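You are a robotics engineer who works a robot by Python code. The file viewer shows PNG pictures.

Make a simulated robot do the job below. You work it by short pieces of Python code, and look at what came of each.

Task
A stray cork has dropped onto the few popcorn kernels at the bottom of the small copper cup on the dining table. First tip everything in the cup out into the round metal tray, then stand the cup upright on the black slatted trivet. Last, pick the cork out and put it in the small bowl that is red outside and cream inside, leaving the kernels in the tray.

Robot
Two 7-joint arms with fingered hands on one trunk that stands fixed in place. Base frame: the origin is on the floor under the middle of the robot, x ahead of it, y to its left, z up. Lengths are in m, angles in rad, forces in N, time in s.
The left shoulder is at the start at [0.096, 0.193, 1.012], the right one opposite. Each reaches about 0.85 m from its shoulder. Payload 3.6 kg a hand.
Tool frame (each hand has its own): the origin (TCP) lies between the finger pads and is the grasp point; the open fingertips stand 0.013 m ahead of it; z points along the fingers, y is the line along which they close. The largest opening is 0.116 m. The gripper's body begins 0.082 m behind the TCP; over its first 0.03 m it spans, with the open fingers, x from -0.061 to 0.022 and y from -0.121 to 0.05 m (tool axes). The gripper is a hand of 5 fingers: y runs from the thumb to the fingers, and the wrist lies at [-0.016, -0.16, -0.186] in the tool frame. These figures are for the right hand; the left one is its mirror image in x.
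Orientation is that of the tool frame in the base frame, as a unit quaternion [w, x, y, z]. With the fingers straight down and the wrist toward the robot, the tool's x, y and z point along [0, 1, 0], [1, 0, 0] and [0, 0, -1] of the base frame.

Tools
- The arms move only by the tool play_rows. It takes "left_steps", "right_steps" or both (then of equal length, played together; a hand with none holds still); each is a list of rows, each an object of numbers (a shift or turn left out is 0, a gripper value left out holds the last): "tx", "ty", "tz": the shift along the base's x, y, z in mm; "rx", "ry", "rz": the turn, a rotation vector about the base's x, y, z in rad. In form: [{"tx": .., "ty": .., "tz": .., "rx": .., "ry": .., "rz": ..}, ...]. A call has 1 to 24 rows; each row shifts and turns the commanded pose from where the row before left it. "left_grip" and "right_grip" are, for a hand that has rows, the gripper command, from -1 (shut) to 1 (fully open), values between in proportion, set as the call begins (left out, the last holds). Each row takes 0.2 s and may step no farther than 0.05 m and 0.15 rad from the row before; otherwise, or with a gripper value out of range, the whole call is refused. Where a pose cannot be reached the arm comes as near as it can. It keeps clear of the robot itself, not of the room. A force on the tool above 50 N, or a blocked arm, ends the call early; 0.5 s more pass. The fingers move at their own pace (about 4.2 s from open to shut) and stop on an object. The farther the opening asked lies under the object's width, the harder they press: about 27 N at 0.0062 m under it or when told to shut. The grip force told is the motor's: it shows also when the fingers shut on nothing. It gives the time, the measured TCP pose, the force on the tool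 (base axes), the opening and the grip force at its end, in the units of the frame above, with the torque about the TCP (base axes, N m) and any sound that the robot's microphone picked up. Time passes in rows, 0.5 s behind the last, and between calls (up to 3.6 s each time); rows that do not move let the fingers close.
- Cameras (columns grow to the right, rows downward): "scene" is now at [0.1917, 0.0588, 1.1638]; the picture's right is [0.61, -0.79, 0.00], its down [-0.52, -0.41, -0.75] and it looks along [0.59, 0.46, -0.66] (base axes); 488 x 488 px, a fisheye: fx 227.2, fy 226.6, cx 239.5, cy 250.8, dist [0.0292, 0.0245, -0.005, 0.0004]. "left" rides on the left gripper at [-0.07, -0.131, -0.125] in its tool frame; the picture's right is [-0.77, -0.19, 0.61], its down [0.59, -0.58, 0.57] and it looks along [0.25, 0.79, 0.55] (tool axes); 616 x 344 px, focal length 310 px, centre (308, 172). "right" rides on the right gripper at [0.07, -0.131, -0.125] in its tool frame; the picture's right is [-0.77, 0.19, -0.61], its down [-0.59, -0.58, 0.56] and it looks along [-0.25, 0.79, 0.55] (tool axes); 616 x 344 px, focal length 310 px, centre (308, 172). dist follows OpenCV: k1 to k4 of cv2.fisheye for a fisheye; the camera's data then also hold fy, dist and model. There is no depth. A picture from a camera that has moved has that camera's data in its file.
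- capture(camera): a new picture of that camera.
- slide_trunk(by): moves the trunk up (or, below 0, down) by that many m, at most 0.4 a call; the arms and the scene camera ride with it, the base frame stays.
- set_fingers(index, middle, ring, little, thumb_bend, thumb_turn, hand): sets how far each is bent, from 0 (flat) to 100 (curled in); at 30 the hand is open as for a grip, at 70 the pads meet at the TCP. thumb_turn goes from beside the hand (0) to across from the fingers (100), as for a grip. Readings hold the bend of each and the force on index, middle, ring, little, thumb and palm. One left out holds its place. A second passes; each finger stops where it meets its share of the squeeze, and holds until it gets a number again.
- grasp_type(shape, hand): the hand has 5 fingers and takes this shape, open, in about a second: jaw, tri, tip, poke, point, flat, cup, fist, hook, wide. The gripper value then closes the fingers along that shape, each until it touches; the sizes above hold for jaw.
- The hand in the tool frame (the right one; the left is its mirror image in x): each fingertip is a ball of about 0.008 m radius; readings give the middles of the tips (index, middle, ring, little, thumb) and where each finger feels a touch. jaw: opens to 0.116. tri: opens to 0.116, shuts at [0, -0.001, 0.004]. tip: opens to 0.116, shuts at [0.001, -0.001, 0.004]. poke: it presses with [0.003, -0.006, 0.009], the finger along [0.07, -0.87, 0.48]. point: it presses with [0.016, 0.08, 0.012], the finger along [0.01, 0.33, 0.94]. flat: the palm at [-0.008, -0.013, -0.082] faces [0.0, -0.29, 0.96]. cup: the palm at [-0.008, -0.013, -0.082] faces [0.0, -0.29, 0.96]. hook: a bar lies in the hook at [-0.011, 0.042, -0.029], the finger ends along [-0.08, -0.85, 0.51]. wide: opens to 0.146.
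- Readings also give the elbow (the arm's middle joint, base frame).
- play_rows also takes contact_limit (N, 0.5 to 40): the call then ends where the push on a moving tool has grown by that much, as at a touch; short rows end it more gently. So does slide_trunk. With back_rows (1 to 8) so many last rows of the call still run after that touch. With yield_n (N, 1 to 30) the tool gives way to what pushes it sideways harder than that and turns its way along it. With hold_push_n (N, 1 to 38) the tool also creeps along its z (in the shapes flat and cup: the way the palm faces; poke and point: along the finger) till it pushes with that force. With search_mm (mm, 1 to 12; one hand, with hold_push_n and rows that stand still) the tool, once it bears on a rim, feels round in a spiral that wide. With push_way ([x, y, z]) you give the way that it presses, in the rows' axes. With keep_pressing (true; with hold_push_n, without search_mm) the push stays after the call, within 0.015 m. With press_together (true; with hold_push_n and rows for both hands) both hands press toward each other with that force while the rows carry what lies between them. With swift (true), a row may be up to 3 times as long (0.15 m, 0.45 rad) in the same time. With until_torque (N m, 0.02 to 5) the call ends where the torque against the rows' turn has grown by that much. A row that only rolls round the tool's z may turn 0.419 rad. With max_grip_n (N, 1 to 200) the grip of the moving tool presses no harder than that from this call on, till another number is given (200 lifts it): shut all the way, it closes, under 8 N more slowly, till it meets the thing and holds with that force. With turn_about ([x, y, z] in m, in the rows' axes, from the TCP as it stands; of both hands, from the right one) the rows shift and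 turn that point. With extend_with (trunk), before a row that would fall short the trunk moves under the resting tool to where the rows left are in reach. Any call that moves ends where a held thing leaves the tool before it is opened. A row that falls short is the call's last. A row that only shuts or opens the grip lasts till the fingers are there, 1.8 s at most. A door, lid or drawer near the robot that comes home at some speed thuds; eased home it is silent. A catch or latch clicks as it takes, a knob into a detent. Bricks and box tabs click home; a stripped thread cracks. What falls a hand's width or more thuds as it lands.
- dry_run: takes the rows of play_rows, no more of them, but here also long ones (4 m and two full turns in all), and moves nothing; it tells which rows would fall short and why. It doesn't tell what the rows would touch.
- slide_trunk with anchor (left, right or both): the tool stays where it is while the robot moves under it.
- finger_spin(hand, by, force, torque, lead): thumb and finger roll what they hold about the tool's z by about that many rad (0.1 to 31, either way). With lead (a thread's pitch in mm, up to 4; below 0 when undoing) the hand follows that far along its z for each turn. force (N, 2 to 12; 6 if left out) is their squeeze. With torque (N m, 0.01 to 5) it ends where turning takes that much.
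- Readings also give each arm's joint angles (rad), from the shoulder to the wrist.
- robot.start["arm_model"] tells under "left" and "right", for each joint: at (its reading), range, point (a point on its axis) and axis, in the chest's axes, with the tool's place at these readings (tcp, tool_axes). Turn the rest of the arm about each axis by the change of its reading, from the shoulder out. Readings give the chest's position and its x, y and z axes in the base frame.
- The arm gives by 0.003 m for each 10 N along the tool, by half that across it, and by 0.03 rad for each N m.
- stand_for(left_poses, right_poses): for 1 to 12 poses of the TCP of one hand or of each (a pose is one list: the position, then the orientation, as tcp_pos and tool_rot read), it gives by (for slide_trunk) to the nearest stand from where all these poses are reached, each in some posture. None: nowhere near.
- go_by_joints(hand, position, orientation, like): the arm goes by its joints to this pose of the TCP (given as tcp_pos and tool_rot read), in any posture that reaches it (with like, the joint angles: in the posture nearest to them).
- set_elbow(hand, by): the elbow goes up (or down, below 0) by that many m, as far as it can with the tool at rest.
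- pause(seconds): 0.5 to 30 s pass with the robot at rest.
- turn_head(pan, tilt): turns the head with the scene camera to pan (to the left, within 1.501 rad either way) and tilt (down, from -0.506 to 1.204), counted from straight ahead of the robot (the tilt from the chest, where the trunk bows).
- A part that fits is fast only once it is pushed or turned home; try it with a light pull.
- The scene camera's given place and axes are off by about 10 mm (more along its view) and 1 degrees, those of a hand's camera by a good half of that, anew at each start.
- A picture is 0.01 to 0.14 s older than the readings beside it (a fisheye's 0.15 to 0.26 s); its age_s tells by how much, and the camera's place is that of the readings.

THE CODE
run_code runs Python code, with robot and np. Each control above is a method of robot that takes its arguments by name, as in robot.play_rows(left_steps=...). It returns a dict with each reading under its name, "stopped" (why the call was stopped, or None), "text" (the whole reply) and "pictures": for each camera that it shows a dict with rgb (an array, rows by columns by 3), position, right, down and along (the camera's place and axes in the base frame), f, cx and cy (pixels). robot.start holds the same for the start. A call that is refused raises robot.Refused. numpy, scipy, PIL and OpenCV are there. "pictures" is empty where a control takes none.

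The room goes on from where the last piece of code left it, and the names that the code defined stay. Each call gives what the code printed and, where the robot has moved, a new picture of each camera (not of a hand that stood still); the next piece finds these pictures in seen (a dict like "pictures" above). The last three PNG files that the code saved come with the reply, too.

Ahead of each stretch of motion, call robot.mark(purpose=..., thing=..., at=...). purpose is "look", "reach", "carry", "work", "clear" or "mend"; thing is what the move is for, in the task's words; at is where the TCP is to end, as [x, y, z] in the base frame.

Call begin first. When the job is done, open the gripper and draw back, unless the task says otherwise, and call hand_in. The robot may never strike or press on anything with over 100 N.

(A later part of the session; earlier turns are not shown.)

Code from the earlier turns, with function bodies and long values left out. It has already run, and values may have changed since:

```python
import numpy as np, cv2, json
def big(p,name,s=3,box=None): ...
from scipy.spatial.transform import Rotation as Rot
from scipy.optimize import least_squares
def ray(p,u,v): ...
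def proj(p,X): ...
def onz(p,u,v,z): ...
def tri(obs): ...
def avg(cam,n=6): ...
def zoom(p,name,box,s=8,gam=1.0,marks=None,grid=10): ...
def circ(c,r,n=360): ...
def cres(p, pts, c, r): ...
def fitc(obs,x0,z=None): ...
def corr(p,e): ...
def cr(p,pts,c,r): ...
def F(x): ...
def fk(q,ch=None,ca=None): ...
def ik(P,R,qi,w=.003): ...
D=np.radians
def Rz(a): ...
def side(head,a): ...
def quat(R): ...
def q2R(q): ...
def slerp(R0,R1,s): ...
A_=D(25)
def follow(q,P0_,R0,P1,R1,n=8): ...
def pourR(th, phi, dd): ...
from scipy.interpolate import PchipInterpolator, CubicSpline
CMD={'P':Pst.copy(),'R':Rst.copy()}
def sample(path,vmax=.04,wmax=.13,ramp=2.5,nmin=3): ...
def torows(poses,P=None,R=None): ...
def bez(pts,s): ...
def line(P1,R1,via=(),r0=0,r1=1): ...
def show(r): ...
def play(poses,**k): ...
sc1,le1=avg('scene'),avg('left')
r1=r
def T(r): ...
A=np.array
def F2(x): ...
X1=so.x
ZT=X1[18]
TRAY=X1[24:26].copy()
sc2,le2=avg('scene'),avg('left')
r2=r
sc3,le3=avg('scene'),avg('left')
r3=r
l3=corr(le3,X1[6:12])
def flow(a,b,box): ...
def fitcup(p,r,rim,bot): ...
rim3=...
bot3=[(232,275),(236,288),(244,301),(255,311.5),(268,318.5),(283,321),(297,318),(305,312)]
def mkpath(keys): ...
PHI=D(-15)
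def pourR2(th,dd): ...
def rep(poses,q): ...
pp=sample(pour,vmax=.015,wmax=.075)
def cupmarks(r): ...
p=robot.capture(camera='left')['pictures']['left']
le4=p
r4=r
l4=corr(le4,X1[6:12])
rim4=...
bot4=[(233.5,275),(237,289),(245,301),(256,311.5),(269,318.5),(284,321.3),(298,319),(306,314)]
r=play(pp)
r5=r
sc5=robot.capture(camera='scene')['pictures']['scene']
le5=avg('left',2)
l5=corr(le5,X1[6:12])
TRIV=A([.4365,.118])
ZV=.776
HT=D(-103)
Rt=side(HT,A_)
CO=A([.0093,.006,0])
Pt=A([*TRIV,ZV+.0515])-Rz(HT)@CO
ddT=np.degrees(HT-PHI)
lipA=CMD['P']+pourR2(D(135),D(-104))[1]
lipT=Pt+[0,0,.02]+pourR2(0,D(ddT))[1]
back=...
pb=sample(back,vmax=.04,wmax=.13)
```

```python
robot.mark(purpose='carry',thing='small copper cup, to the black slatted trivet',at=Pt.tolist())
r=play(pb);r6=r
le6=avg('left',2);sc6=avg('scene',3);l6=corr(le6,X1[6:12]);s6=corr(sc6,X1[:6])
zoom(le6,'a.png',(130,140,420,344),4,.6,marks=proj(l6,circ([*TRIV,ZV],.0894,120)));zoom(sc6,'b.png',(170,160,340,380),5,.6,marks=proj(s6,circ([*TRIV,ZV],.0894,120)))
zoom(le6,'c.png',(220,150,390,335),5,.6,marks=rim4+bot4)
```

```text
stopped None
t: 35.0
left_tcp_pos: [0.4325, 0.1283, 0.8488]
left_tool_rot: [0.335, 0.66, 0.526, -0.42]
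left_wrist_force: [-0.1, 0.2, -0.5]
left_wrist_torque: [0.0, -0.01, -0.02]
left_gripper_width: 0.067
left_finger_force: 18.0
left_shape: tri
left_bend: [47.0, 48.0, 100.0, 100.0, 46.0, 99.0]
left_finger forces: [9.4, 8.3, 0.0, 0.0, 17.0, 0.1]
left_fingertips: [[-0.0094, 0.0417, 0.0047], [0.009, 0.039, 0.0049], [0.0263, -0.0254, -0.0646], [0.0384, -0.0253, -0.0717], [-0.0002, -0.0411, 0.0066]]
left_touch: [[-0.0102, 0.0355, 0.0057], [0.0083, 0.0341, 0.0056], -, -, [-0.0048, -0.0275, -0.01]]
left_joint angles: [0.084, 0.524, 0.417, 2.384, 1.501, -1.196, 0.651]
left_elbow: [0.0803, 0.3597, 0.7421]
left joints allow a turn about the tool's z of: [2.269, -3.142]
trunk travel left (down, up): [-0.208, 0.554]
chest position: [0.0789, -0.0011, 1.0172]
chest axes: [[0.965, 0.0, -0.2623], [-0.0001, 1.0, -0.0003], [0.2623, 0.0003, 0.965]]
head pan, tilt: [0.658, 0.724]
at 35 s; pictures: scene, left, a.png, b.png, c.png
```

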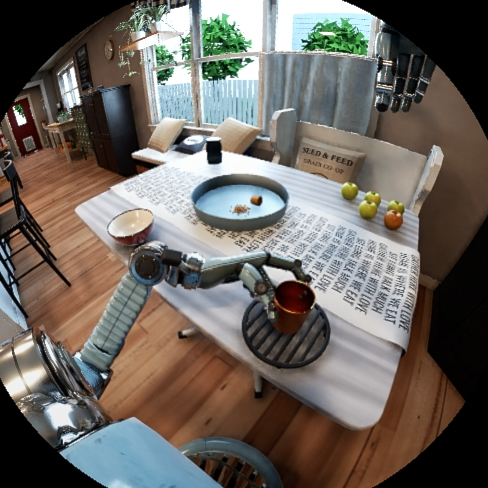

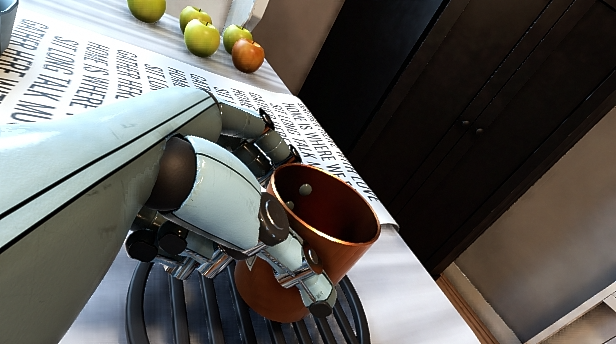

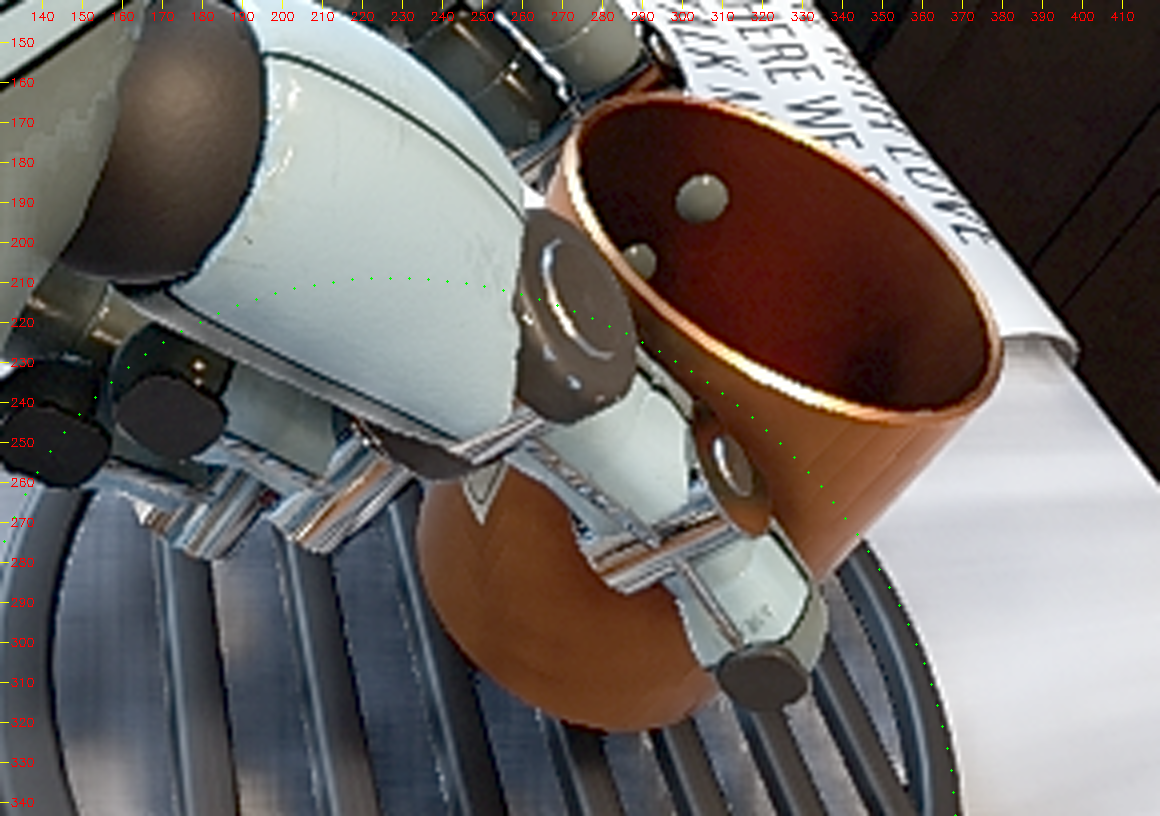

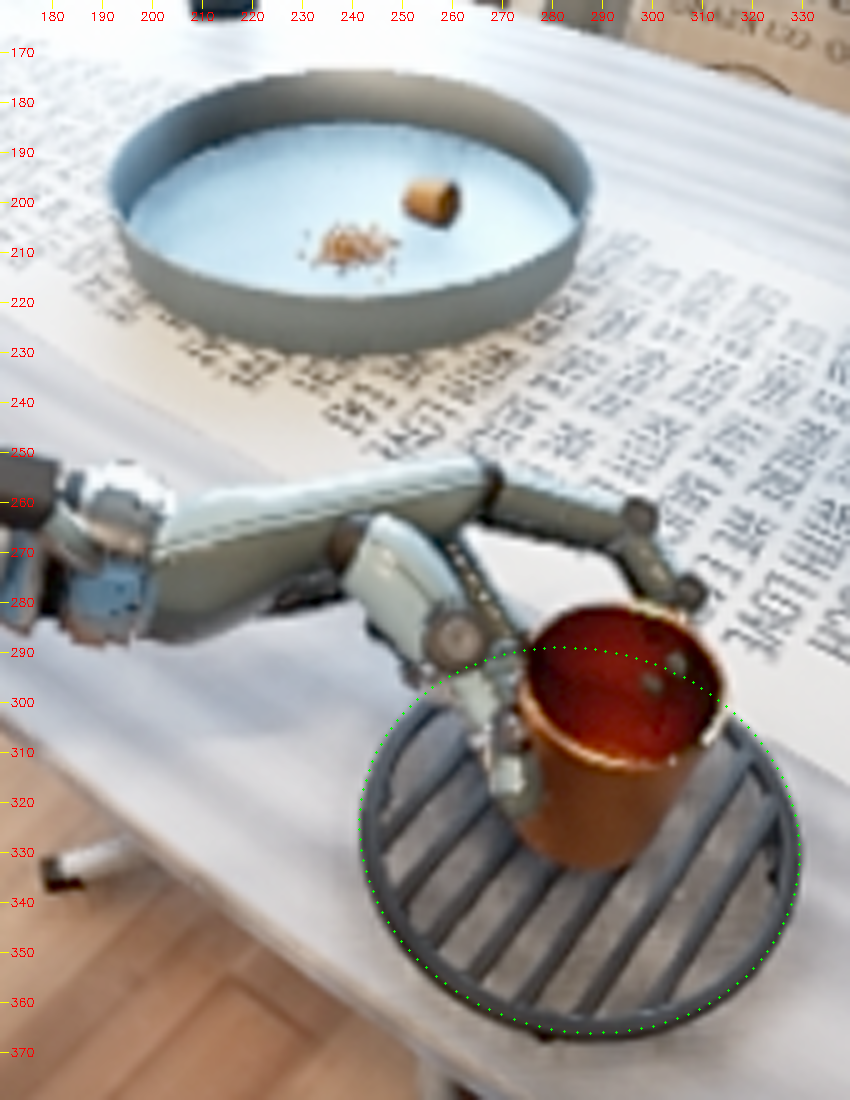

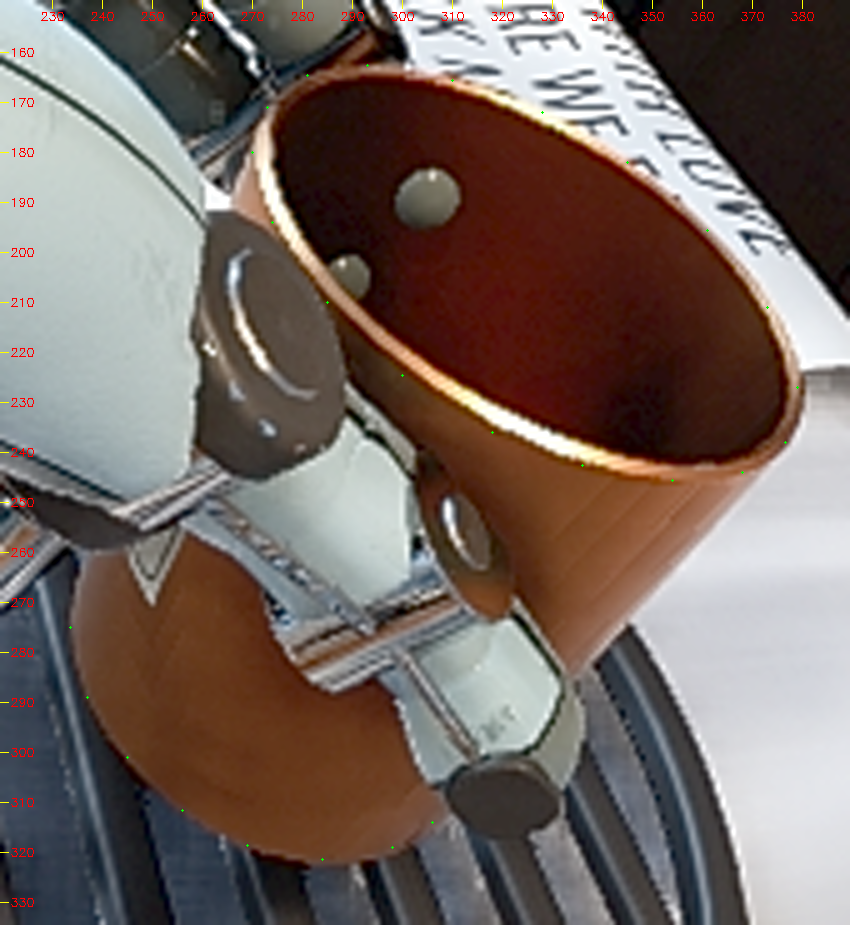

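```python
Rt2=Rot.from_rotvec(Rz(HT)@[.02,.015,0]).as_matrix()@Rt
f=line(Pt+[0,0,-.008],Rt2,r1=.5)
r=play([f(s) for s in(.16,.33,.5,.62,.7,.775,.85,.925,1)],contact_limit=3)
```

```text
stopped stopped in row 8 (left hand): the force on the tool changed by as much as was asked; the commanded pose now lies on the row's line, as far along as the tool got
t: 37.0
left_tcp_pos: [0.4326, 0.128, 0.8282]
left_tool_rot: [0.338, 0.665, 0.524, -0.411]
left_wrist_force: [0.4, -0.4, 0.3]
left_wrist_torque: [0.02, 0.03, -0.01]
left_gripper_width: 0.0673
left_finger_force: 18.1
left_shape: tri
left_bend: [47.0, 49.0, 100.0, 100.0, 46.0, 100.0]
left_finger forces: [10.1, 7.0, 0.1, 0.1, 16.6, 0.0]
left_fingertips: [[-0.0093, 0.0402, 0.0058], [0.0096, 0.0392, 0.0054], [0.0263, -0.0254, -0.0646], [0.0384, -0.0253, -0.0717], [-0.0002, -0.0411, 0.0066]]
left_touch: [[-0.0111, 0.0358, 0.0063], [0.0087, 0.0339, 0.0053], -, -, [-0.0042, -0.0276, -0.0097]]
left_joint angles: [0.045, 0.485, 0.387, 2.356, 1.492, -1.168, 0.548]
left_elbow: [0.07, 0.3483, 0.7386]
left joints allow a turn about the tool's z of: [2.094, -3.142]
trunk travel left (down, up): [-0.209, 0.554]
chest position: [0.0788, -0.0012, 1.0171]
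chest axes: [[0.965, 0.0, -0.2623], [0.0, 1.0, -0.0002], [0.2623, 0.0002, 0.965]]
head pan, tilt: [0.658, 0.724]
stopped in row 8 (left hand): the force on the tool changed by as much as was asked; the commanded pose now lies on the row's line, as far along as the tool got
at 37 s; pictures: scene, left
```

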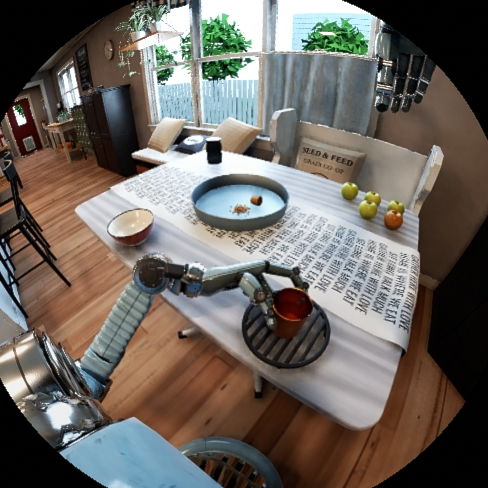

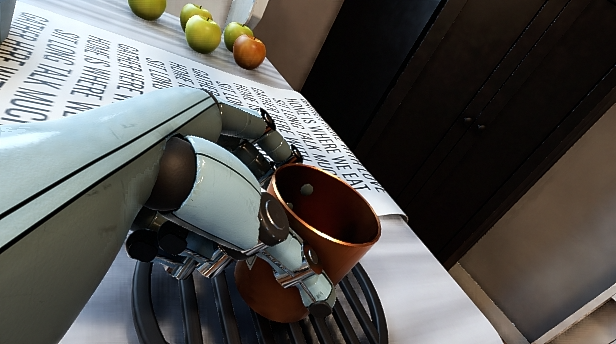

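```python
ft=A([np.cos(HT),np.sin(HT),0])
robot.mark(purpose='clear',thing='small copper cup',at=(CMD['P']-.07*ft+[0,0,.07]).tolist())
r=robot.play_rows(left_steps=[{}],left_grip=.85);show(r);r7=r
sc7=avg('scene',4)
zoom(sc7,'a.png',(222,185,272,222),22,.8,grid=5)
zoom(sc7,'b.png',(255,270,335,350),12,.5)
```

```text
stopped None
t: 38.6
left_tcp_pos: [0.4322, 0.1276, 0.8279]
left_tool_rot: [0.338, 0.665, 0.523, -0.412]
left_wrist_force: [0.1, 0.8, -0.9]
left_mean force: [0.06, 0.15, 0.0]
left_wrist_torque: [0.04, -0.01, -0.01]
left_gripper_width: 0.1083
left_finger_force: 0.0
left_shape: tri
left_bend: [33.0, 33.0, 95.0, 96.0, 0.0, 98.0]
left_finger forces: [0.0, 0.1, 0.0, 0.1, 0.0, 0.1]
left_fingertips: [[-0.0104, 0.0608, 0.0047], [0.0081, 0.0618, 0.004], [0.0246, -0.0259, -0.0522], [0.0367, -0.029, -0.0605], [-0.0006, -0.0631, 0.0037]]
left_joint angles: [0.044, 0.483, 0.387, 2.358, 1.491, -1.168, 0.548]
left_elbow: [0.0673, 0.3464, 0.7409]
left joints allow a turn about the tool's z of: [2.094, -3.142]
trunk travel left (down, up): [-0.209, 0.554]
chest position: [0.0789, -0.0011, 1.0172]
chest axes: [[0.965, -0.0001, -0.2623], [0.0, 1.0, -0.0003], [0.2623, 0.0003, 0.965]]
head pan, tilt: [0.658, 0.724]
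at 39 s; pictures: scene, left, a.png, b.png
```

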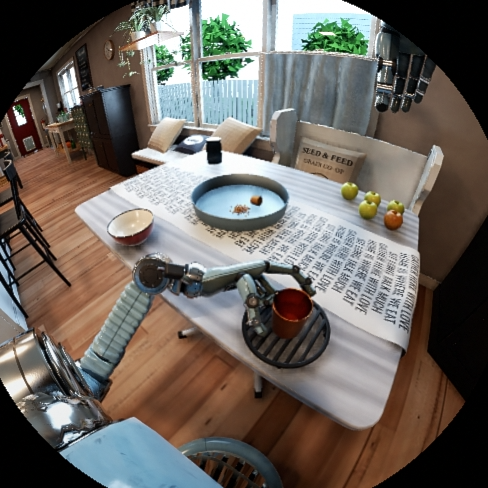

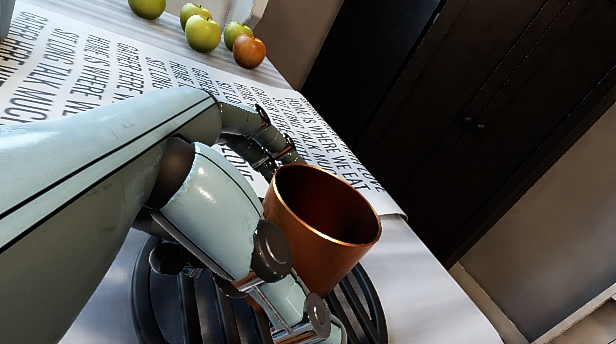

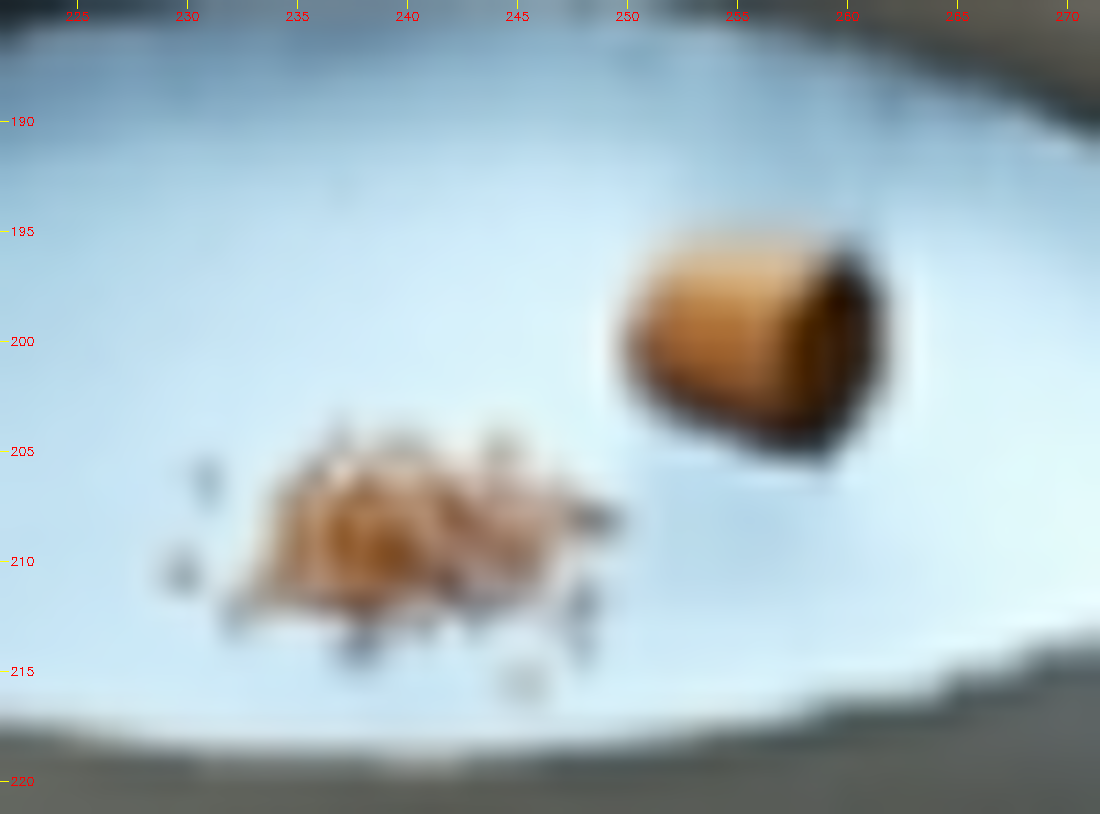

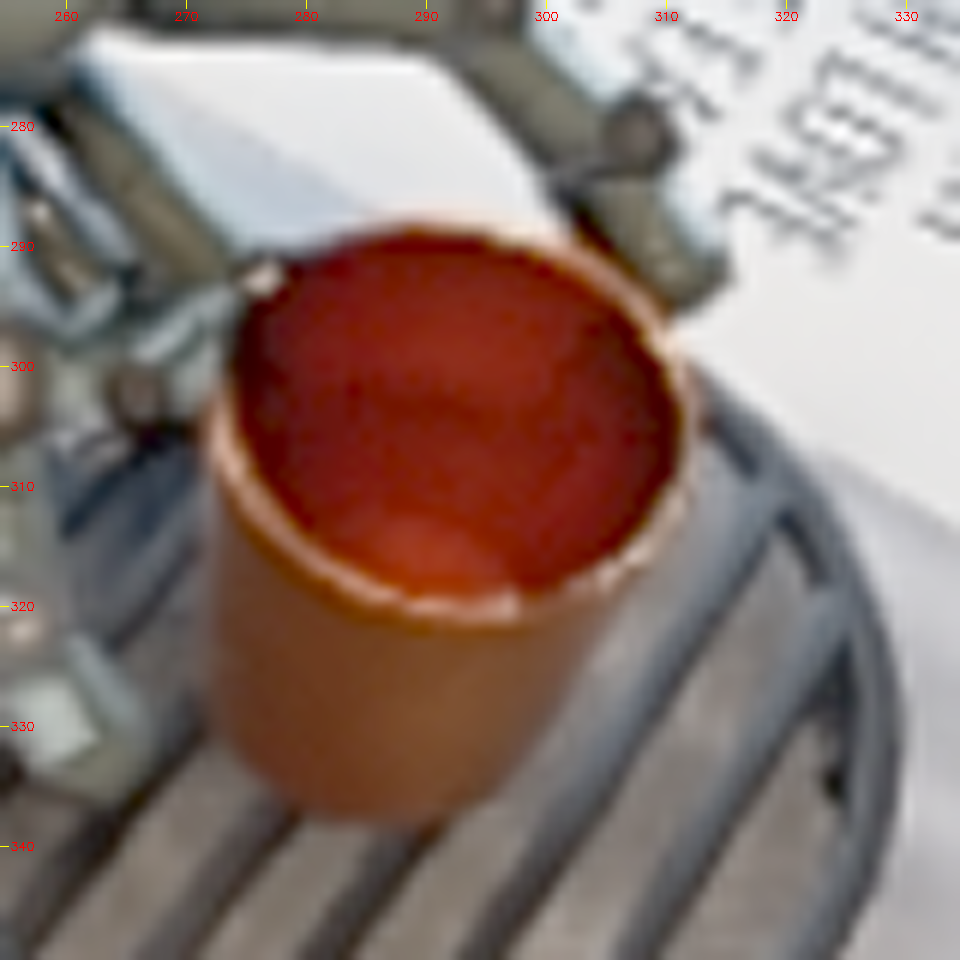

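```python
from scipy.spatial import ConvexHull
def corkpts(x,n=48):
    cx,cy,zf,psi,ra,rb,L=x  # psi: heading from the thin to the thick end
    al=np.arctan((ra-rb)/L);ax=A([np.cos(psi)*np.cos(al),np.sin(psi)*np.cos(al),np.sin(al)]);u=A([-np.sin(psi),np.cos(psi),0]);v=np.cross(ax,u)
    c=A([cx,cy,zf+(ra+rb)/2*np.cos(al)]);t=np.linspace(0,2*np.pi,n,endpoint=False)[:,None];o=np.cos(t)*u+np.sin(t)*v
    return c+ax*L/2+ra*o,c-ax*L/2+rb*o,c
def hres(uv,pts):
    E=ConvexHull(uv).equations;return list((A(pts)@E[:,:2].T+E[:,2]).max(1))
sil5=[(301.5,93.5),(304,87.5),(311,81),(322,74.5),(333,69.7),(343,67.3),(348.3,69),(351.5,80),(355,93),(358.7,107),(354,116),(346,122),(337,126),(329,127.2),(323,123),(317,115),(309,104)]
face5=[(301.5,93.5),(311,81),(333,69.7),(348.3,69),(346,75),(339,82),(327,89.5),(315,94.7),(306,96.3)]
sil7=[(249.8,200),(251,196.7),(254,195),(259,195),(261.3,197),(261.8,200.5),(260.7,203.7),(258.7,205.6),(254.5,204.5),(251,202.7)]
s7=corr(sc7,X1[:6])
def fc(x):
    a,b,c=corkpts(x)
    return hres(proj(l5,np.r_[a,b]),sil5)+hres(proj(l5,a),face5)+hres(proj(s7,np.r_[a,b]),sil7)+[(x[2]-ZT-.003)/.0007]
so=least_squares(fc,[.81,.44,.761,D(-70),.018,.014,.03],x_scale=[.01,.01,.01,.3,.01,.01,.01]);CK=so.x;print(CK,np.degrees(CK[3]),np.round(so.fun,1),corkpts(CK)[2],np.linalg.norm(CK[:2]-TRAY))
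print([onz(l5,*q,ZT+.006).round(3) for q in[(377.5,105),(391.5,98),(402,90.5),(420,98.5),(379,134),(419,194.5)]])
def top(head,lean=0):
    y=A([np.cos(lean),0,np.sin(lean)]);z=A([np.sin(lean),0,-np.cos(lean)]);return Rz(head)@np.c_[np.cross(y,z),y,z]
q7=A(r7['left_joint angles'])
for h in(15,30):
  for ln in(0,8):
    q,e=follow(q7,CMD['P'],CMD['R'],corkpts(CK)[2]+[0,0,.08],top(D(h),D(ln)));q2,e2=ik(corkpts(CK)[2],top(D(h),D(ln)),q);print(h,ln,q.round(2),round(e,4),q2.round(2),round(e2,4))
```

```text
[ 0.7963  0.4488  0.7608 -0.8563  0.0182  0.0176  0.0294] -49.06486215772453 [ 1.7  1.7  0.9 -0.5 -1.2 -0.5  2.3 -0.4 -3.9 -2.9  1.2  1.8  1.  -0.8 -2.1 -1.2 -0.1  1.7  0.9 -1.2  2.8  2.1  1.2 -0.1 -0.8 -0.6  0.3 -0.9 -0.4
  0.1  2.1  2.4  1.4  1.1 -0.1 -0.7 -0.7] [0.7963 0.4488 0.7787] 0.053367014422575104
[array([0.758, 0.449, 0.764]), array([0.739, 0.438, 0.764]), array([0.726, 0.43 , 0.764]), array([0.711, 0.43 , 0.764]), array([0.767, 0.475, 0.764]), array([0.728, 0.508, 0.764])]
15 0 [ 1.27  0.94 -0.2   0.87  0.69 -1.11  0.17] 0.0001 [ 1.15  0.88 -0.2   0.84  0.67 -0.96  0.18] 0.0
15 8 [ 1.11  0.94 -0.11  1.08  0.61 -1.02  0.26] 0.0 [ 1.    0.87 -0.12  1.03  0.57 -0.86  0.27] 0.0
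30 0 [ 1.3   0.9  -0.27  0.92  0.47 -1.2   0.53] 0.0001 [ 1.18  0.85 -0.29  0.89  0.43 -1.06  0.59] 0.0
30 8 [ 1.16  0.89 -0.21  1.11  0.34 -1.15  0.63] 0.0 [ 1.05  0.83 -0.22  1.06  0.27 -1.    0.7 ] 0.0
at 39 s; pictures: none, as the robot has not moved
```

```python
def corkpts(x,n=48):
    cx,cy,cz,psi,ra,rb,L,al=x
    ax=A([np.cos(psi)*np.cos(al),np.sin(psi)*np.cos(al),np.sin(al)]);u=A([-np.sin(psi),np.cos(psi),0]);v=np.cross(ax,u)
    c=A([cx,cy,cz]);t=np.linspace(0,2*np.pi,n,endpoint=False)[:,None];o=np.cos(t)*u+np.sin(t)*v
    return c+ax*L/2+ra*o,c-ax*L/2+rb*o,c
def fc(x):
    a,b,c=corkpts(x)
    return hres(proj(l5,np.r_[a,b]),sil5)+hres(proj(l5,a),face5)+hres(proj(s7,np.r_[a,b]),sil7)+[(np.r_[a,b][:,2].min()-ZT-.003)/.001]
so=least_squares(fc,[.8,.45,.779,D(-55),.018,.014,.03,0],x_scale=[.01,.01,.01,.3,.01,.01,.01,.3]);CK=so.x;print(CK,np.degrees(CK[3]),np.round(so.fun,1))
```

```text
[ 0.794   0.4488  0.7801 -0.8947  0.0191  0.0135  0.0308 -0.0523] -51.26490371200165 [ 0.1  0.   0.  -0.4 -0.4 -0.1  0.3  0.3  0.2  0.  -0.3  0.7  0.5 -0.7 -0.1  0.  -0.   0.1  0.  -0.4  0.3 -0.3 -0.1 -0.1  0.1  0.3 -0.2 -1.2 -0.
 -0.1  2.   2.6  1.8  0.7  0.3 -0.6 -1.1]
at 39 s; pictures: none, as the robot has not moved
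```

```python
Rc=top(D(39),D(4));Pc=A([.792,.447,.783]);Pc0=Pc+[-.004,-.003,.06]
Pa=CMD['P'].copy()
pth=line(Pc0,Rc,via=[Pa-.07*ft+[0,0,.15],Pc0+[-.08,-.08,.12]],r0=.04,r1=.85)
pk=sample(pth,vmax=.04,wmax=.13)
def camat(P,R):
    P7,R7=T(r6);M=R@R7.T;p=dict(l6);p['position']=P+M@(l6['position']-P7)
    for k in('right','down','along'):p[k]=M@l6[k]
    return p
q=q7
for s in np.arange(0,1.01,.05):
    P,R=pth(s);c=camat(P,R);d=c['position']-A([*TRIV,.85]);q,e=ik(P,R,q)
    print(round(s,2),P.round(3),proj(c,[*TRIV,.85]).round(),round(np.degrees(np.arctan2(d[2],np.hypot(*d[:2])))),q.round(2),round(e,3),fk(q)[2][5].round(2))
print(robot.dry_run(left_steps=torows(pk))['text'])
```

```text
0.0 [0.433 0.128 0.828] [[324. 202.]] 29 [ 0.04  0.5   0.38  2.36  1.5  -1.15  0.55] 0.0 [0.31 0.33 0.89]
0.05 [0.437 0.139 0.849] [[326. 232.]] 35 [ 0.07  0.57  0.43  2.37  1.52 -1.16  0.63] 0.0 [0.32 0.34 0.92]
0.1 [0.444 0.151 0.868] [[335. 260.]] 41 [ 0.1   0.67  0.47  2.41  1.47 -1.17  0.77] 0.0 [0.31 0.34 0.95]
0.15 [0.455 0.165 0.885] [[352. 287.]] 47 [ 0.14  0.79  0.49  2.43  1.43 -1.18  0.9 ] 0.0 [0.32 0.34 0.98]
0.2 [0.468 0.179 0.899] [[375. 315.]] 52 [ 0.18  0.91  0.51  2.42  1.4  -1.19  1.01] 0.0 [0.32 0.34 1.01]
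0.25 [0.484 0.195 0.911] [[405. 345.]] 56 [ 0.22  1.02  0.5   2.39  1.37 -1.21  1.08] 0.0 [0.33 0.34 1.03]
0.3 [0.501 0.211 0.92 ] [[441. 381.]] 59 [ 0.27  1.13  0.48  2.35  1.34 -1.23  1.14] 0.0 [0.34 0.34 1.06]
0.35 [0.521 0.228 0.928] [[486. 426.]] 61 [ 0.33  1.22  0.43  2.3   1.31 -1.25  1.18] 0.0 [0.36 0.34 1.07]
0.4 [0.541 0.246 0.933] [[544. 487.]] 63 [ 0.41  1.29  0.35  2.23  1.28 -1.27  1.21] 0.0 [0.38 0.34 1.09]
0.45 [0.563 0.264 0.936] [[625. 577.]] 63 [ 0.51  1.35  0.25  2.17  1.23 -1.3   1.22] 0.0 [0.39 0.34 1.1 ]
0.5 [0.586 0.282 0.937] [[751. 726.]] 61 [ 0.63  1.38  0.12  2.1   1.17 -1.33  1.22] 0.0 [0.42 0.33 1.11]
0.55 [0.609 0.3   0.936] [[ 984. 1022.]] 59 [ 0.75  1.38 -0.01  2.02  1.1  -1.38  1.2 ] 0.0 [0.44 0.33 1.11]
0.6 [0.633 0.318 0.933] [[1636. 1889.]] 55 [ 0.87  1.35 -0.12  1.94  1.01 -1.43  1.18] 0.0 [0.46 0.33 1.11]
0.65 [0.656 0.336 0.928] [[31148. 42340.]] 50 [ 0.97  1.31 -0.22  1.85  0.92 -1.46  1.14] 0.0 [0.49 0.32 1.11]
0.7 [0.679 0.353 0.921] [[-1046. -1848.]] 45 [ 1.06  1.27 -0.32  1.75  0.82 -1.49  1.11] 0.0 [0.52 0.32 1.1 ]
0.75 [0.701 0.37  0.912] [[-302. -860.]] 40 [ 1.13  1.21 -0.4   1.65  0.72 -1.5   1.09] 0.0 [0.54 0.32 1.09]
0.8 [0.722 0.387 0.902] [[ -47. -545.]] 34 [ 1.19  1.16 -0.48  1.54  0.62 -1.49  1.06] 0.0 [0.57 0.31 1.08]
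0.85 [0.741 0.403 0.89 ] [[  91. -395.]] 28 [ 1.24  1.1  -0.55  1.42  0.52 -1.48  1.05] 0.0 [0.6  0.31 1.06]
0.9 [0.759 0.418 0.876] [[ 133. -315.]] 24 [ 1.26  1.07 -0.57  1.3   0.5  -1.39  1.01] 0.0 [0.61 0.32 1.05]
0.95 [0.775 0.431 0.86 ] [[ 164. -254.]] 21 [ 1.27  1.04 -0.58  1.18  0.49 -1.3   0.98] 0.0 [0.63 0.34 1.03]
1.0 [0.788 0.444 0.843] [[ 189. -206.]] 17 [ 1.29  1.   -0.6   1.06  0.48 -1.22  0.95] 0.0 [0.64 0.35 1.02]
every row is in reach
left fingertips at the last pose, as now bent (base frame): [[0.842, 0.475, 0.842], [0.831, 0.491, 0.843], [0.75, 0.445, 0.893], [0.739, 0.452, 0.901], [0.739, 0.405, 0.835]]
at 39 s; pictures: scene
```

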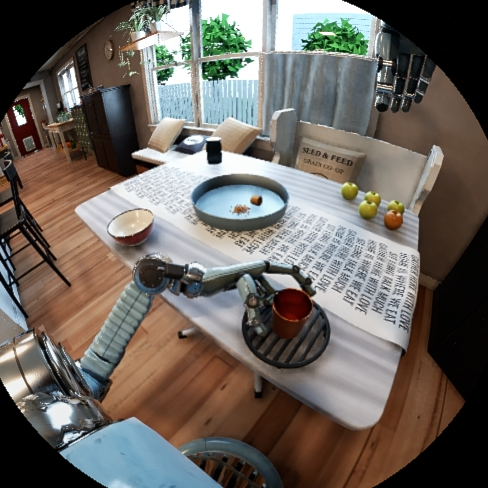

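```python
Ra=CMD['R'].copy()
fo=PchipInterpolator([0,.04,.33,.6,.88,1],[[0,0],[0,.02],[.06,.72],[.55,.95],[1,1],[1,1]])
E0=side(HT,A_).T@Ra;E1=side(D(-51),D(90)).T@Rc
def pth2(s):
    h,a=fo(s);return pth(s)[0],side(HT+h*(D(-51)-HT),A_+a*(D(90)-A_))@slerp(E0,E1,h)
q=q7
for s in np.arange(0,.61,.04):
    P,R=pth2(s);c=camat(P,R);d=c['position']-A([*TRIV,.85]);q,e=ik(P,R,q)
    hp=P+A([[-.01,.061,.005],[.008,.062,.004],[0,-.063,.004],[0,-.048,-.011],[.027,.015,-.033],[.027,-.014,-.033],[.044,0,-.045]])@R.T
    rad=np.linalg.norm(hp[:,:2]-TRIV,axis=1)-.036;cl=np.hypot(np.maximum(rad,0),np.maximum(hp[:,2]-.851,0))-.008
    print(round(s,2),P.round(3),proj(c,[*TRIV,.85]).round(),round(np.degrees(np.arctan2(d[2],np.hypot(*d[:2])))),q.round(2),round(e,3),fk(q)[2][5].round(2),(cl*1000).round())
```

```text
0.0 [0.433 0.128 0.828] [[324. 202.]] 29 [ 0.04  0.5   0.38  2.36  1.5  -1.15  0.55] 0.0 [0.31 0.33 0.89] [11. 13. 25. 13.  7. 10. 25.]
0.04 [0.436 0.137 0.845] [[325. 226.]] 34 [ 0.06  0.56  0.42  2.37  1.52 -1.16  0.6 ] 0.0 [0.32 0.34 0.91] [13. 16. 25. 16. 17. 19. 34.]
0.08 [0.441 0.146 0.861] [[331. 247.]] 38 [ 0.1   0.65  0.45  2.38  1.53 -1.17  0.66] 0.0 [0.32 0.35 0.94] [23. 23. 26. 23. 28. 28. 46.]
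0.12 [0.448 0.157 0.875] [[345. 265.]] 43 [ 0.14  0.76  0.47  2.38  1.51 -1.18  0.71] 0.0 [0.33 0.35 0.97] [38. 36. 32. 35. 45. 44. 60.]
0.16 [0.457 0.168 0.888] [[368. 279.]] 48 [ 0.19  0.88  0.48  2.39  1.49 -1.2   0.75] 0.0 [0.33 0.35 1.  ] [54. 54. 42. 49. 66. 64. 80.]
0.2 [0.468 0.179 0.899] [[399. 289.]] 52 [ 0.24  1.01  0.47  2.38  1.46 -1.22  0.78] 0.0 [0.34 0.34 1.03] [ 71.  73.  53.  63.  88.  84. 102.]
0.24 [0.48  0.192 0.908] [[436. 295.]] 56 [ 0.3   1.14  0.44  2.37  1.42 -1.23  0.79] 0.0 [0.34 0.33 1.06] [ 89.  94.  65.  77. 109. 104. 123.]
0.28 [0.494 0.205 0.917] [[480. 299.]] 59 [ 0.35  1.25  0.4   2.34  1.4  -1.24  0.79] 0.0 [0.35 0.32 1.08] [108. 115.  79.  91. 130. 123. 144.]
0.32 [0.509 0.218 0.923] [[530. 306.]] 61 [ 0.41  1.33  0.35  2.3   1.37 -1.24  0.78] 0.0 [0.36 0.32 1.09] [128. 137.  93. 106. 150. 142. 164.]
0.36 [0.525 0.232 0.929] [[587. 319.]] 63 [ 0.46  1.38  0.29  2.26  1.35 -1.24  0.77] 0.0 [0.37 0.32 1.1 ] [149. 159. 107. 121. 170. 161. 184.]
0.4 [0.541 0.246 0.933] [[663. 346.]] 64 [ 0.52  1.42  0.22  2.22  1.3  -1.25  0.79] 0.0 [0.39 0.32 1.11] [173. 183. 122. 136. 190. 178. 202.]
0.44 [0.559 0.26  0.935] [[773. 398.]] 65 [ 0.61  1.44  0.13  2.19  1.23 -1.28  0.83] 0.0 [0.4  0.31 1.11] [197. 207. 136. 151. 209. 196. 220.]
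0.48 [0.577 0.274 0.937] [[948. 501.]] 65 [ 0.71  1.44  0.02  2.15  1.15 -1.33  0.88] 0.0 [0.41 0.31 1.11] [222. 232. 150. 166. 229. 213. 238.]
0.52 [0.595 0.289 0.937] [[1283.  728.]] 64 [ 0.81  1.42 -0.08  2.11  1.06 -1.39  0.92] 0.0 [0.43 0.3  1.12] [247. 257. 165. 181. 248. 230. 254.]
0.56 [0.614 0.303 0.935] [[2198. 1400.]] 61 [ 0.89  1.39 -0.16  2.05  0.98 -1.44  0.95] 0.0 [0.44 0.3  1.11] [272. 281. 181. 198. 267. 246. 271.]
0.6 [0.633 0.318 0.933] [[16738. 12365.]] 57 [ 0.96  1.35 -0.23  1.99  0.9  -1.48  0.96] 0.0 [0.46 0.3  1.11] [297. 305. 198. 215. 286. 264. 288.]
at 39 s; pictures: none, as the robot has not moved
```

```python
robot.mark(purpose='clear',thing='small copper cup',at=pth2(.32)[0].tolist())
r=play(sample(lambda s:pth2(.32*s),vmax=.035,wmax=.13,ramp=2));r8=r
le8=avg('left',4);sc8=avg('scene',4)
zoom(le8,'a.png',(440,230,616,344),6,.5);zoom(sc8,'b.png',(222,185,272,222),22,.8,grid=5,marks=sil7)
```

```text
stopped None
t: 40.9
left_tcp_pos: [0.5101, 0.2197, 0.9245]
left_tool_rot: [0.105, 0.762, 0.629, -0.117]
left_wrist_force: [-0.8, -0.6, -0.2]
left_wrist_torque: [-0.02, -0.02, 0.03]
left_gripper_width: 0.1083
left_finger_force: 0.0
left_shape: tri
left_bend: [33.0, 33.0, 95.0, 96.0, 0.0, 98.0]
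left_finger forces: [0.1, 0.0, 0.1, 0.0, 0.0, 0.1]
left_fingertips: [[-0.0104, 0.0608, 0.0047], [0.0081, 0.0618, 0.004], [0.0246, -0.0259, -0.0522], [0.0357, -0.029, -0.06], [-0.0006, -0.0631, 0.0037]]
left_joint angles: [0.52, 1.147, 0.363, 2.306, 1.312, -1.454, 0.728]
left_elbow: [0.2067, 0.4706, 0.9018]
left joints allow a turn about the tool's z of: [1.92, -1.571]
trunk travel left (down, up): [-0.209, 0.554]
chest position: [0.0789, 0.0007, 1.0167]
chest axes: [[0.9651, -0.0001, -0.262], [0.0, 1.0, -0.0003], [0.262, 0.0003, 0.9651]]
head pan, tilt: [0.658, 0.724]
at 41 s; pictures: scene, left, a.png, b.png
```

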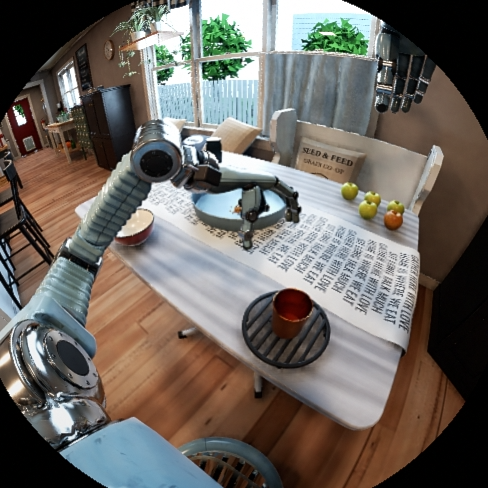

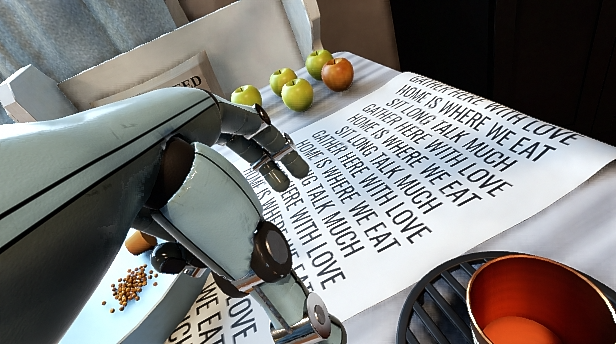

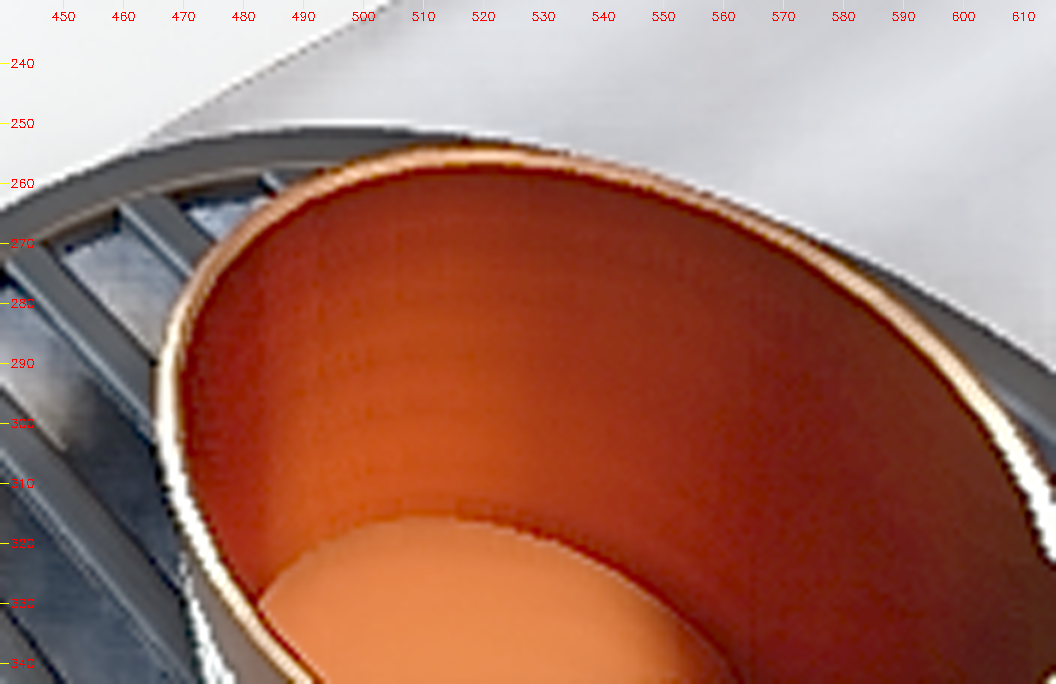

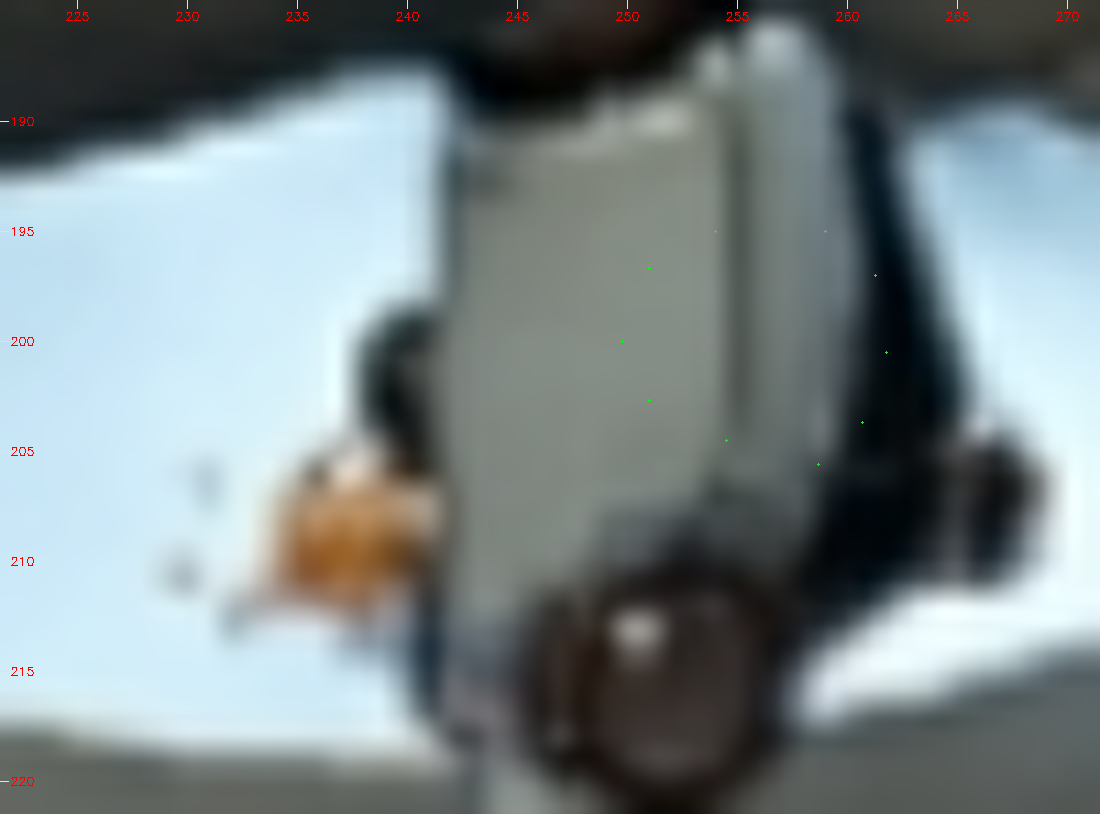

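```python
robot.mark(purpose='reach',thing='cork',at=Pc.tolist())
r=play(sample(lambda s:pth2(.32+.68*s),vmax=.042,wmax=.13,ramp=2),left_grip=.1);r9=r
le9=avg('left',4);sc9=avg('scene',4);l9=corr(le9,X1[6:12]);s9=corr(sc9,X1[:6])
a,b,c=corkpts(CK);P,R=T(r);tips=P+A(r['left_fingertips'])@R.T
zoom(le9,'a.png',(270,190,420,344),7,.6,marks=proj(l9,np.r_[a,b,tips]));zoom(sc9,'b.png',(222,165,282,222),16,.8,grid=5,marks=proj(s9,np.r_[a,b,tips]))
```

```text
stopped None
t: 43.7
left_tcp_pos: [0.7882, 0.4438, 0.8427]
left_tool_rot: [0.009, 0.432, 0.901, 0.032]
left_wrist_force: [0.1, -0.2, 0.5]
left_wrist_torque: [0.01, 0.0, 0.01]
left_gripper_width: 0.064
left_finger_force: 0.1
left_shape: tri
left_bend: [48.0, 48.0, 95.0, 96.0, 48.0, 100.0]
left_finger forces: [0.0, 0.0, 0.1, 0.1, 0.0, 0.0]
left_fingertips: [[-0.0094, 0.0404, 0.005], [0.0097, 0.0401, 0.0042], [0.0256, -0.0262, -0.0507], [0.0368, -0.029, -0.0597], [-0.0006, -0.0407, 0.0048]]
left_joint angles: [1.257, 0.937, -0.461, 1.045, 0.391, -1.246, 0.869]
left_elbow: [0.3653, 0.3719, 0.9518]
left joints allow a turn about the tool's z of: [0.873, -0.524]
trunk travel left (down, up): [-0.209, 0.554]
chest position: [0.079, 0.0007, 1.0168]
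chest axes: [[0.9651, 0.0, -0.262], [-0.0001, 1.0, -0.0003], [0.262, 0.0003, 0.9651]]
head pan, tilt: [0.658, 0.724]
at 44 s; pictures: scene, left, a.png, b.png
```

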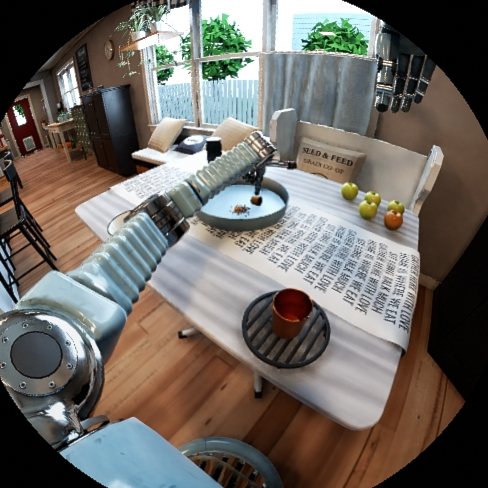

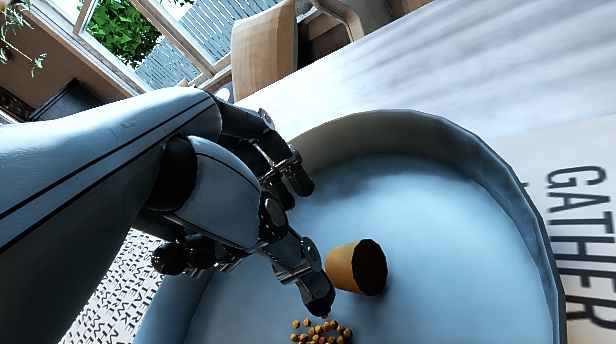

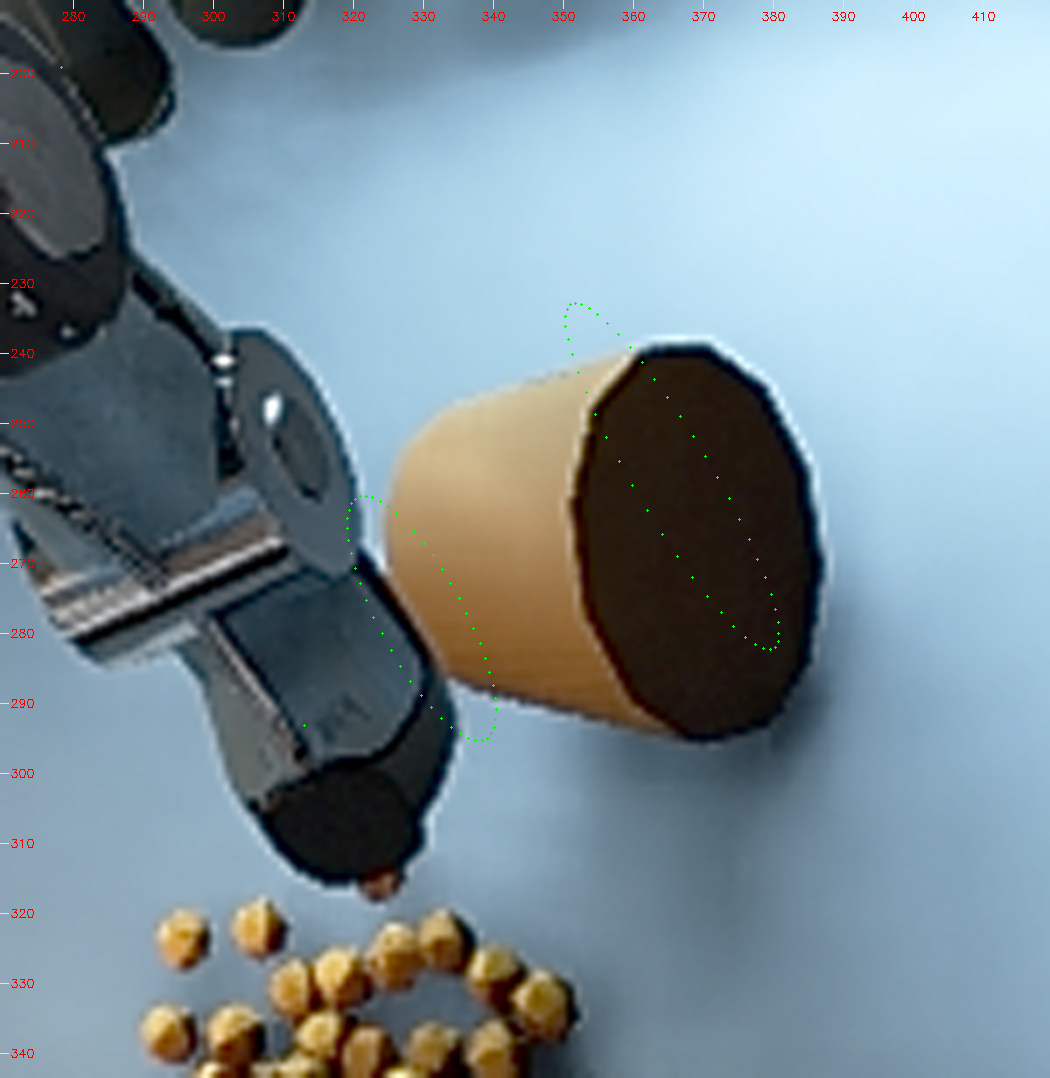

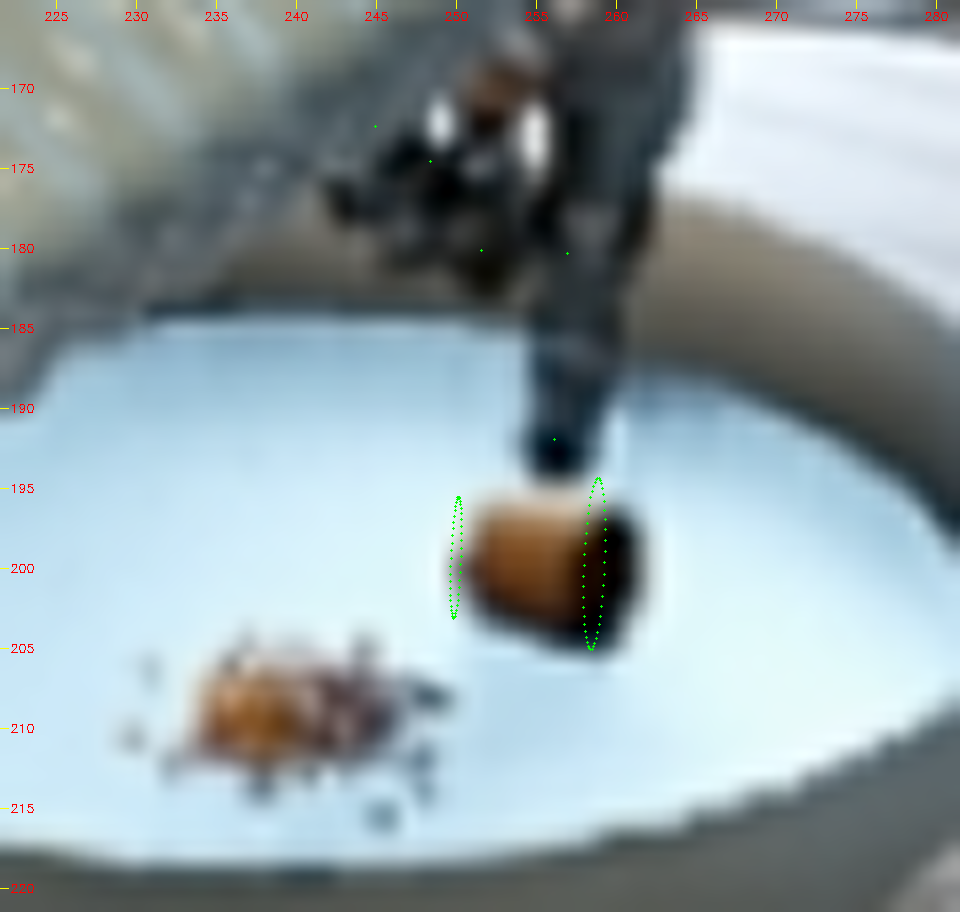

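```python
face9=[(360.5,239.5),(370,238.2),(379,244),(385,256),(387.3,271),(385.5,284.5),(379,293),(370,295.7),(360.5,290),(353.5,277.5),(351,262),(353.5,248)]
sil9=face9[:8]+[(352,291.5),(337,288),(324.7,264),(327,254.5),(333,248.5),(346,244)]
def fc(x):
    a,b,c=corkpts(x)
    return hres(proj(l5,np.r_[a,b]),sil5)+hres(proj(l5,a),face5)+hres(proj(l9,np.r_[a,b]),sil9)+hres(proj(l9,a),face9)+hres(proj(s7,np.r_[a,b]),sil7)+[(np.r_[a,b][:,2].min()-ZT-.003)/.001]
so=least_squares(fc,[.795,.447,.779,D(-75),.018,.014,.03,.15],x_scale=[.01,.01,.01,.3,.01,.01,.01,.3]);CK=so.x;print(CK,np.degrees(CK[3]),np.round(so.fun,1))
print([onz(l9,*q,ZT+.006).round(3) for q in[(323.5,314.5),(333,324),(340.5,329),(347,333.5),(306.5,322)]])
```

```text
[ 0.7954  0.4471  0.7786 -1.4701  0.0194  0.014   0.0309  0.1193] -84.23167159772964 [ 0.6 -1.  -1.3 -2.  -2.5 -3.1 -2.5 -2.  -1.6 -1.2 -0.2  0.5  1.1  2.   2.5  2.1  1.4  0.7 -1.3 -2.5 -1.2  0.8  1.8  2.1  2.3  2.2 -1.8  0.   1.8
  1.9  2.1  2.5  1.2 -0.2 -0.1  0.3 -2.3 -1.4 -0.  -0.6 -1.8  0.   1.8  1.9  2.1  2.5  1.2 -0.2 -1.5 -1.9 -2.  -1.9 -0.7 -0.8  0.3  0.2  0.2  0.6
  0.4 -0.1 -0.2 -0.5 -0.2]
[array([0.762, 0.47 , 0.764]), array([0.758, 0.459, 0.764]), array([0.756, 0.451, 0.764]), array([0.754, 0.445, 0.764]), array([0.753, 0.484, 0.764])]
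at 44 s; pictures: none, as the robot has not moved
```

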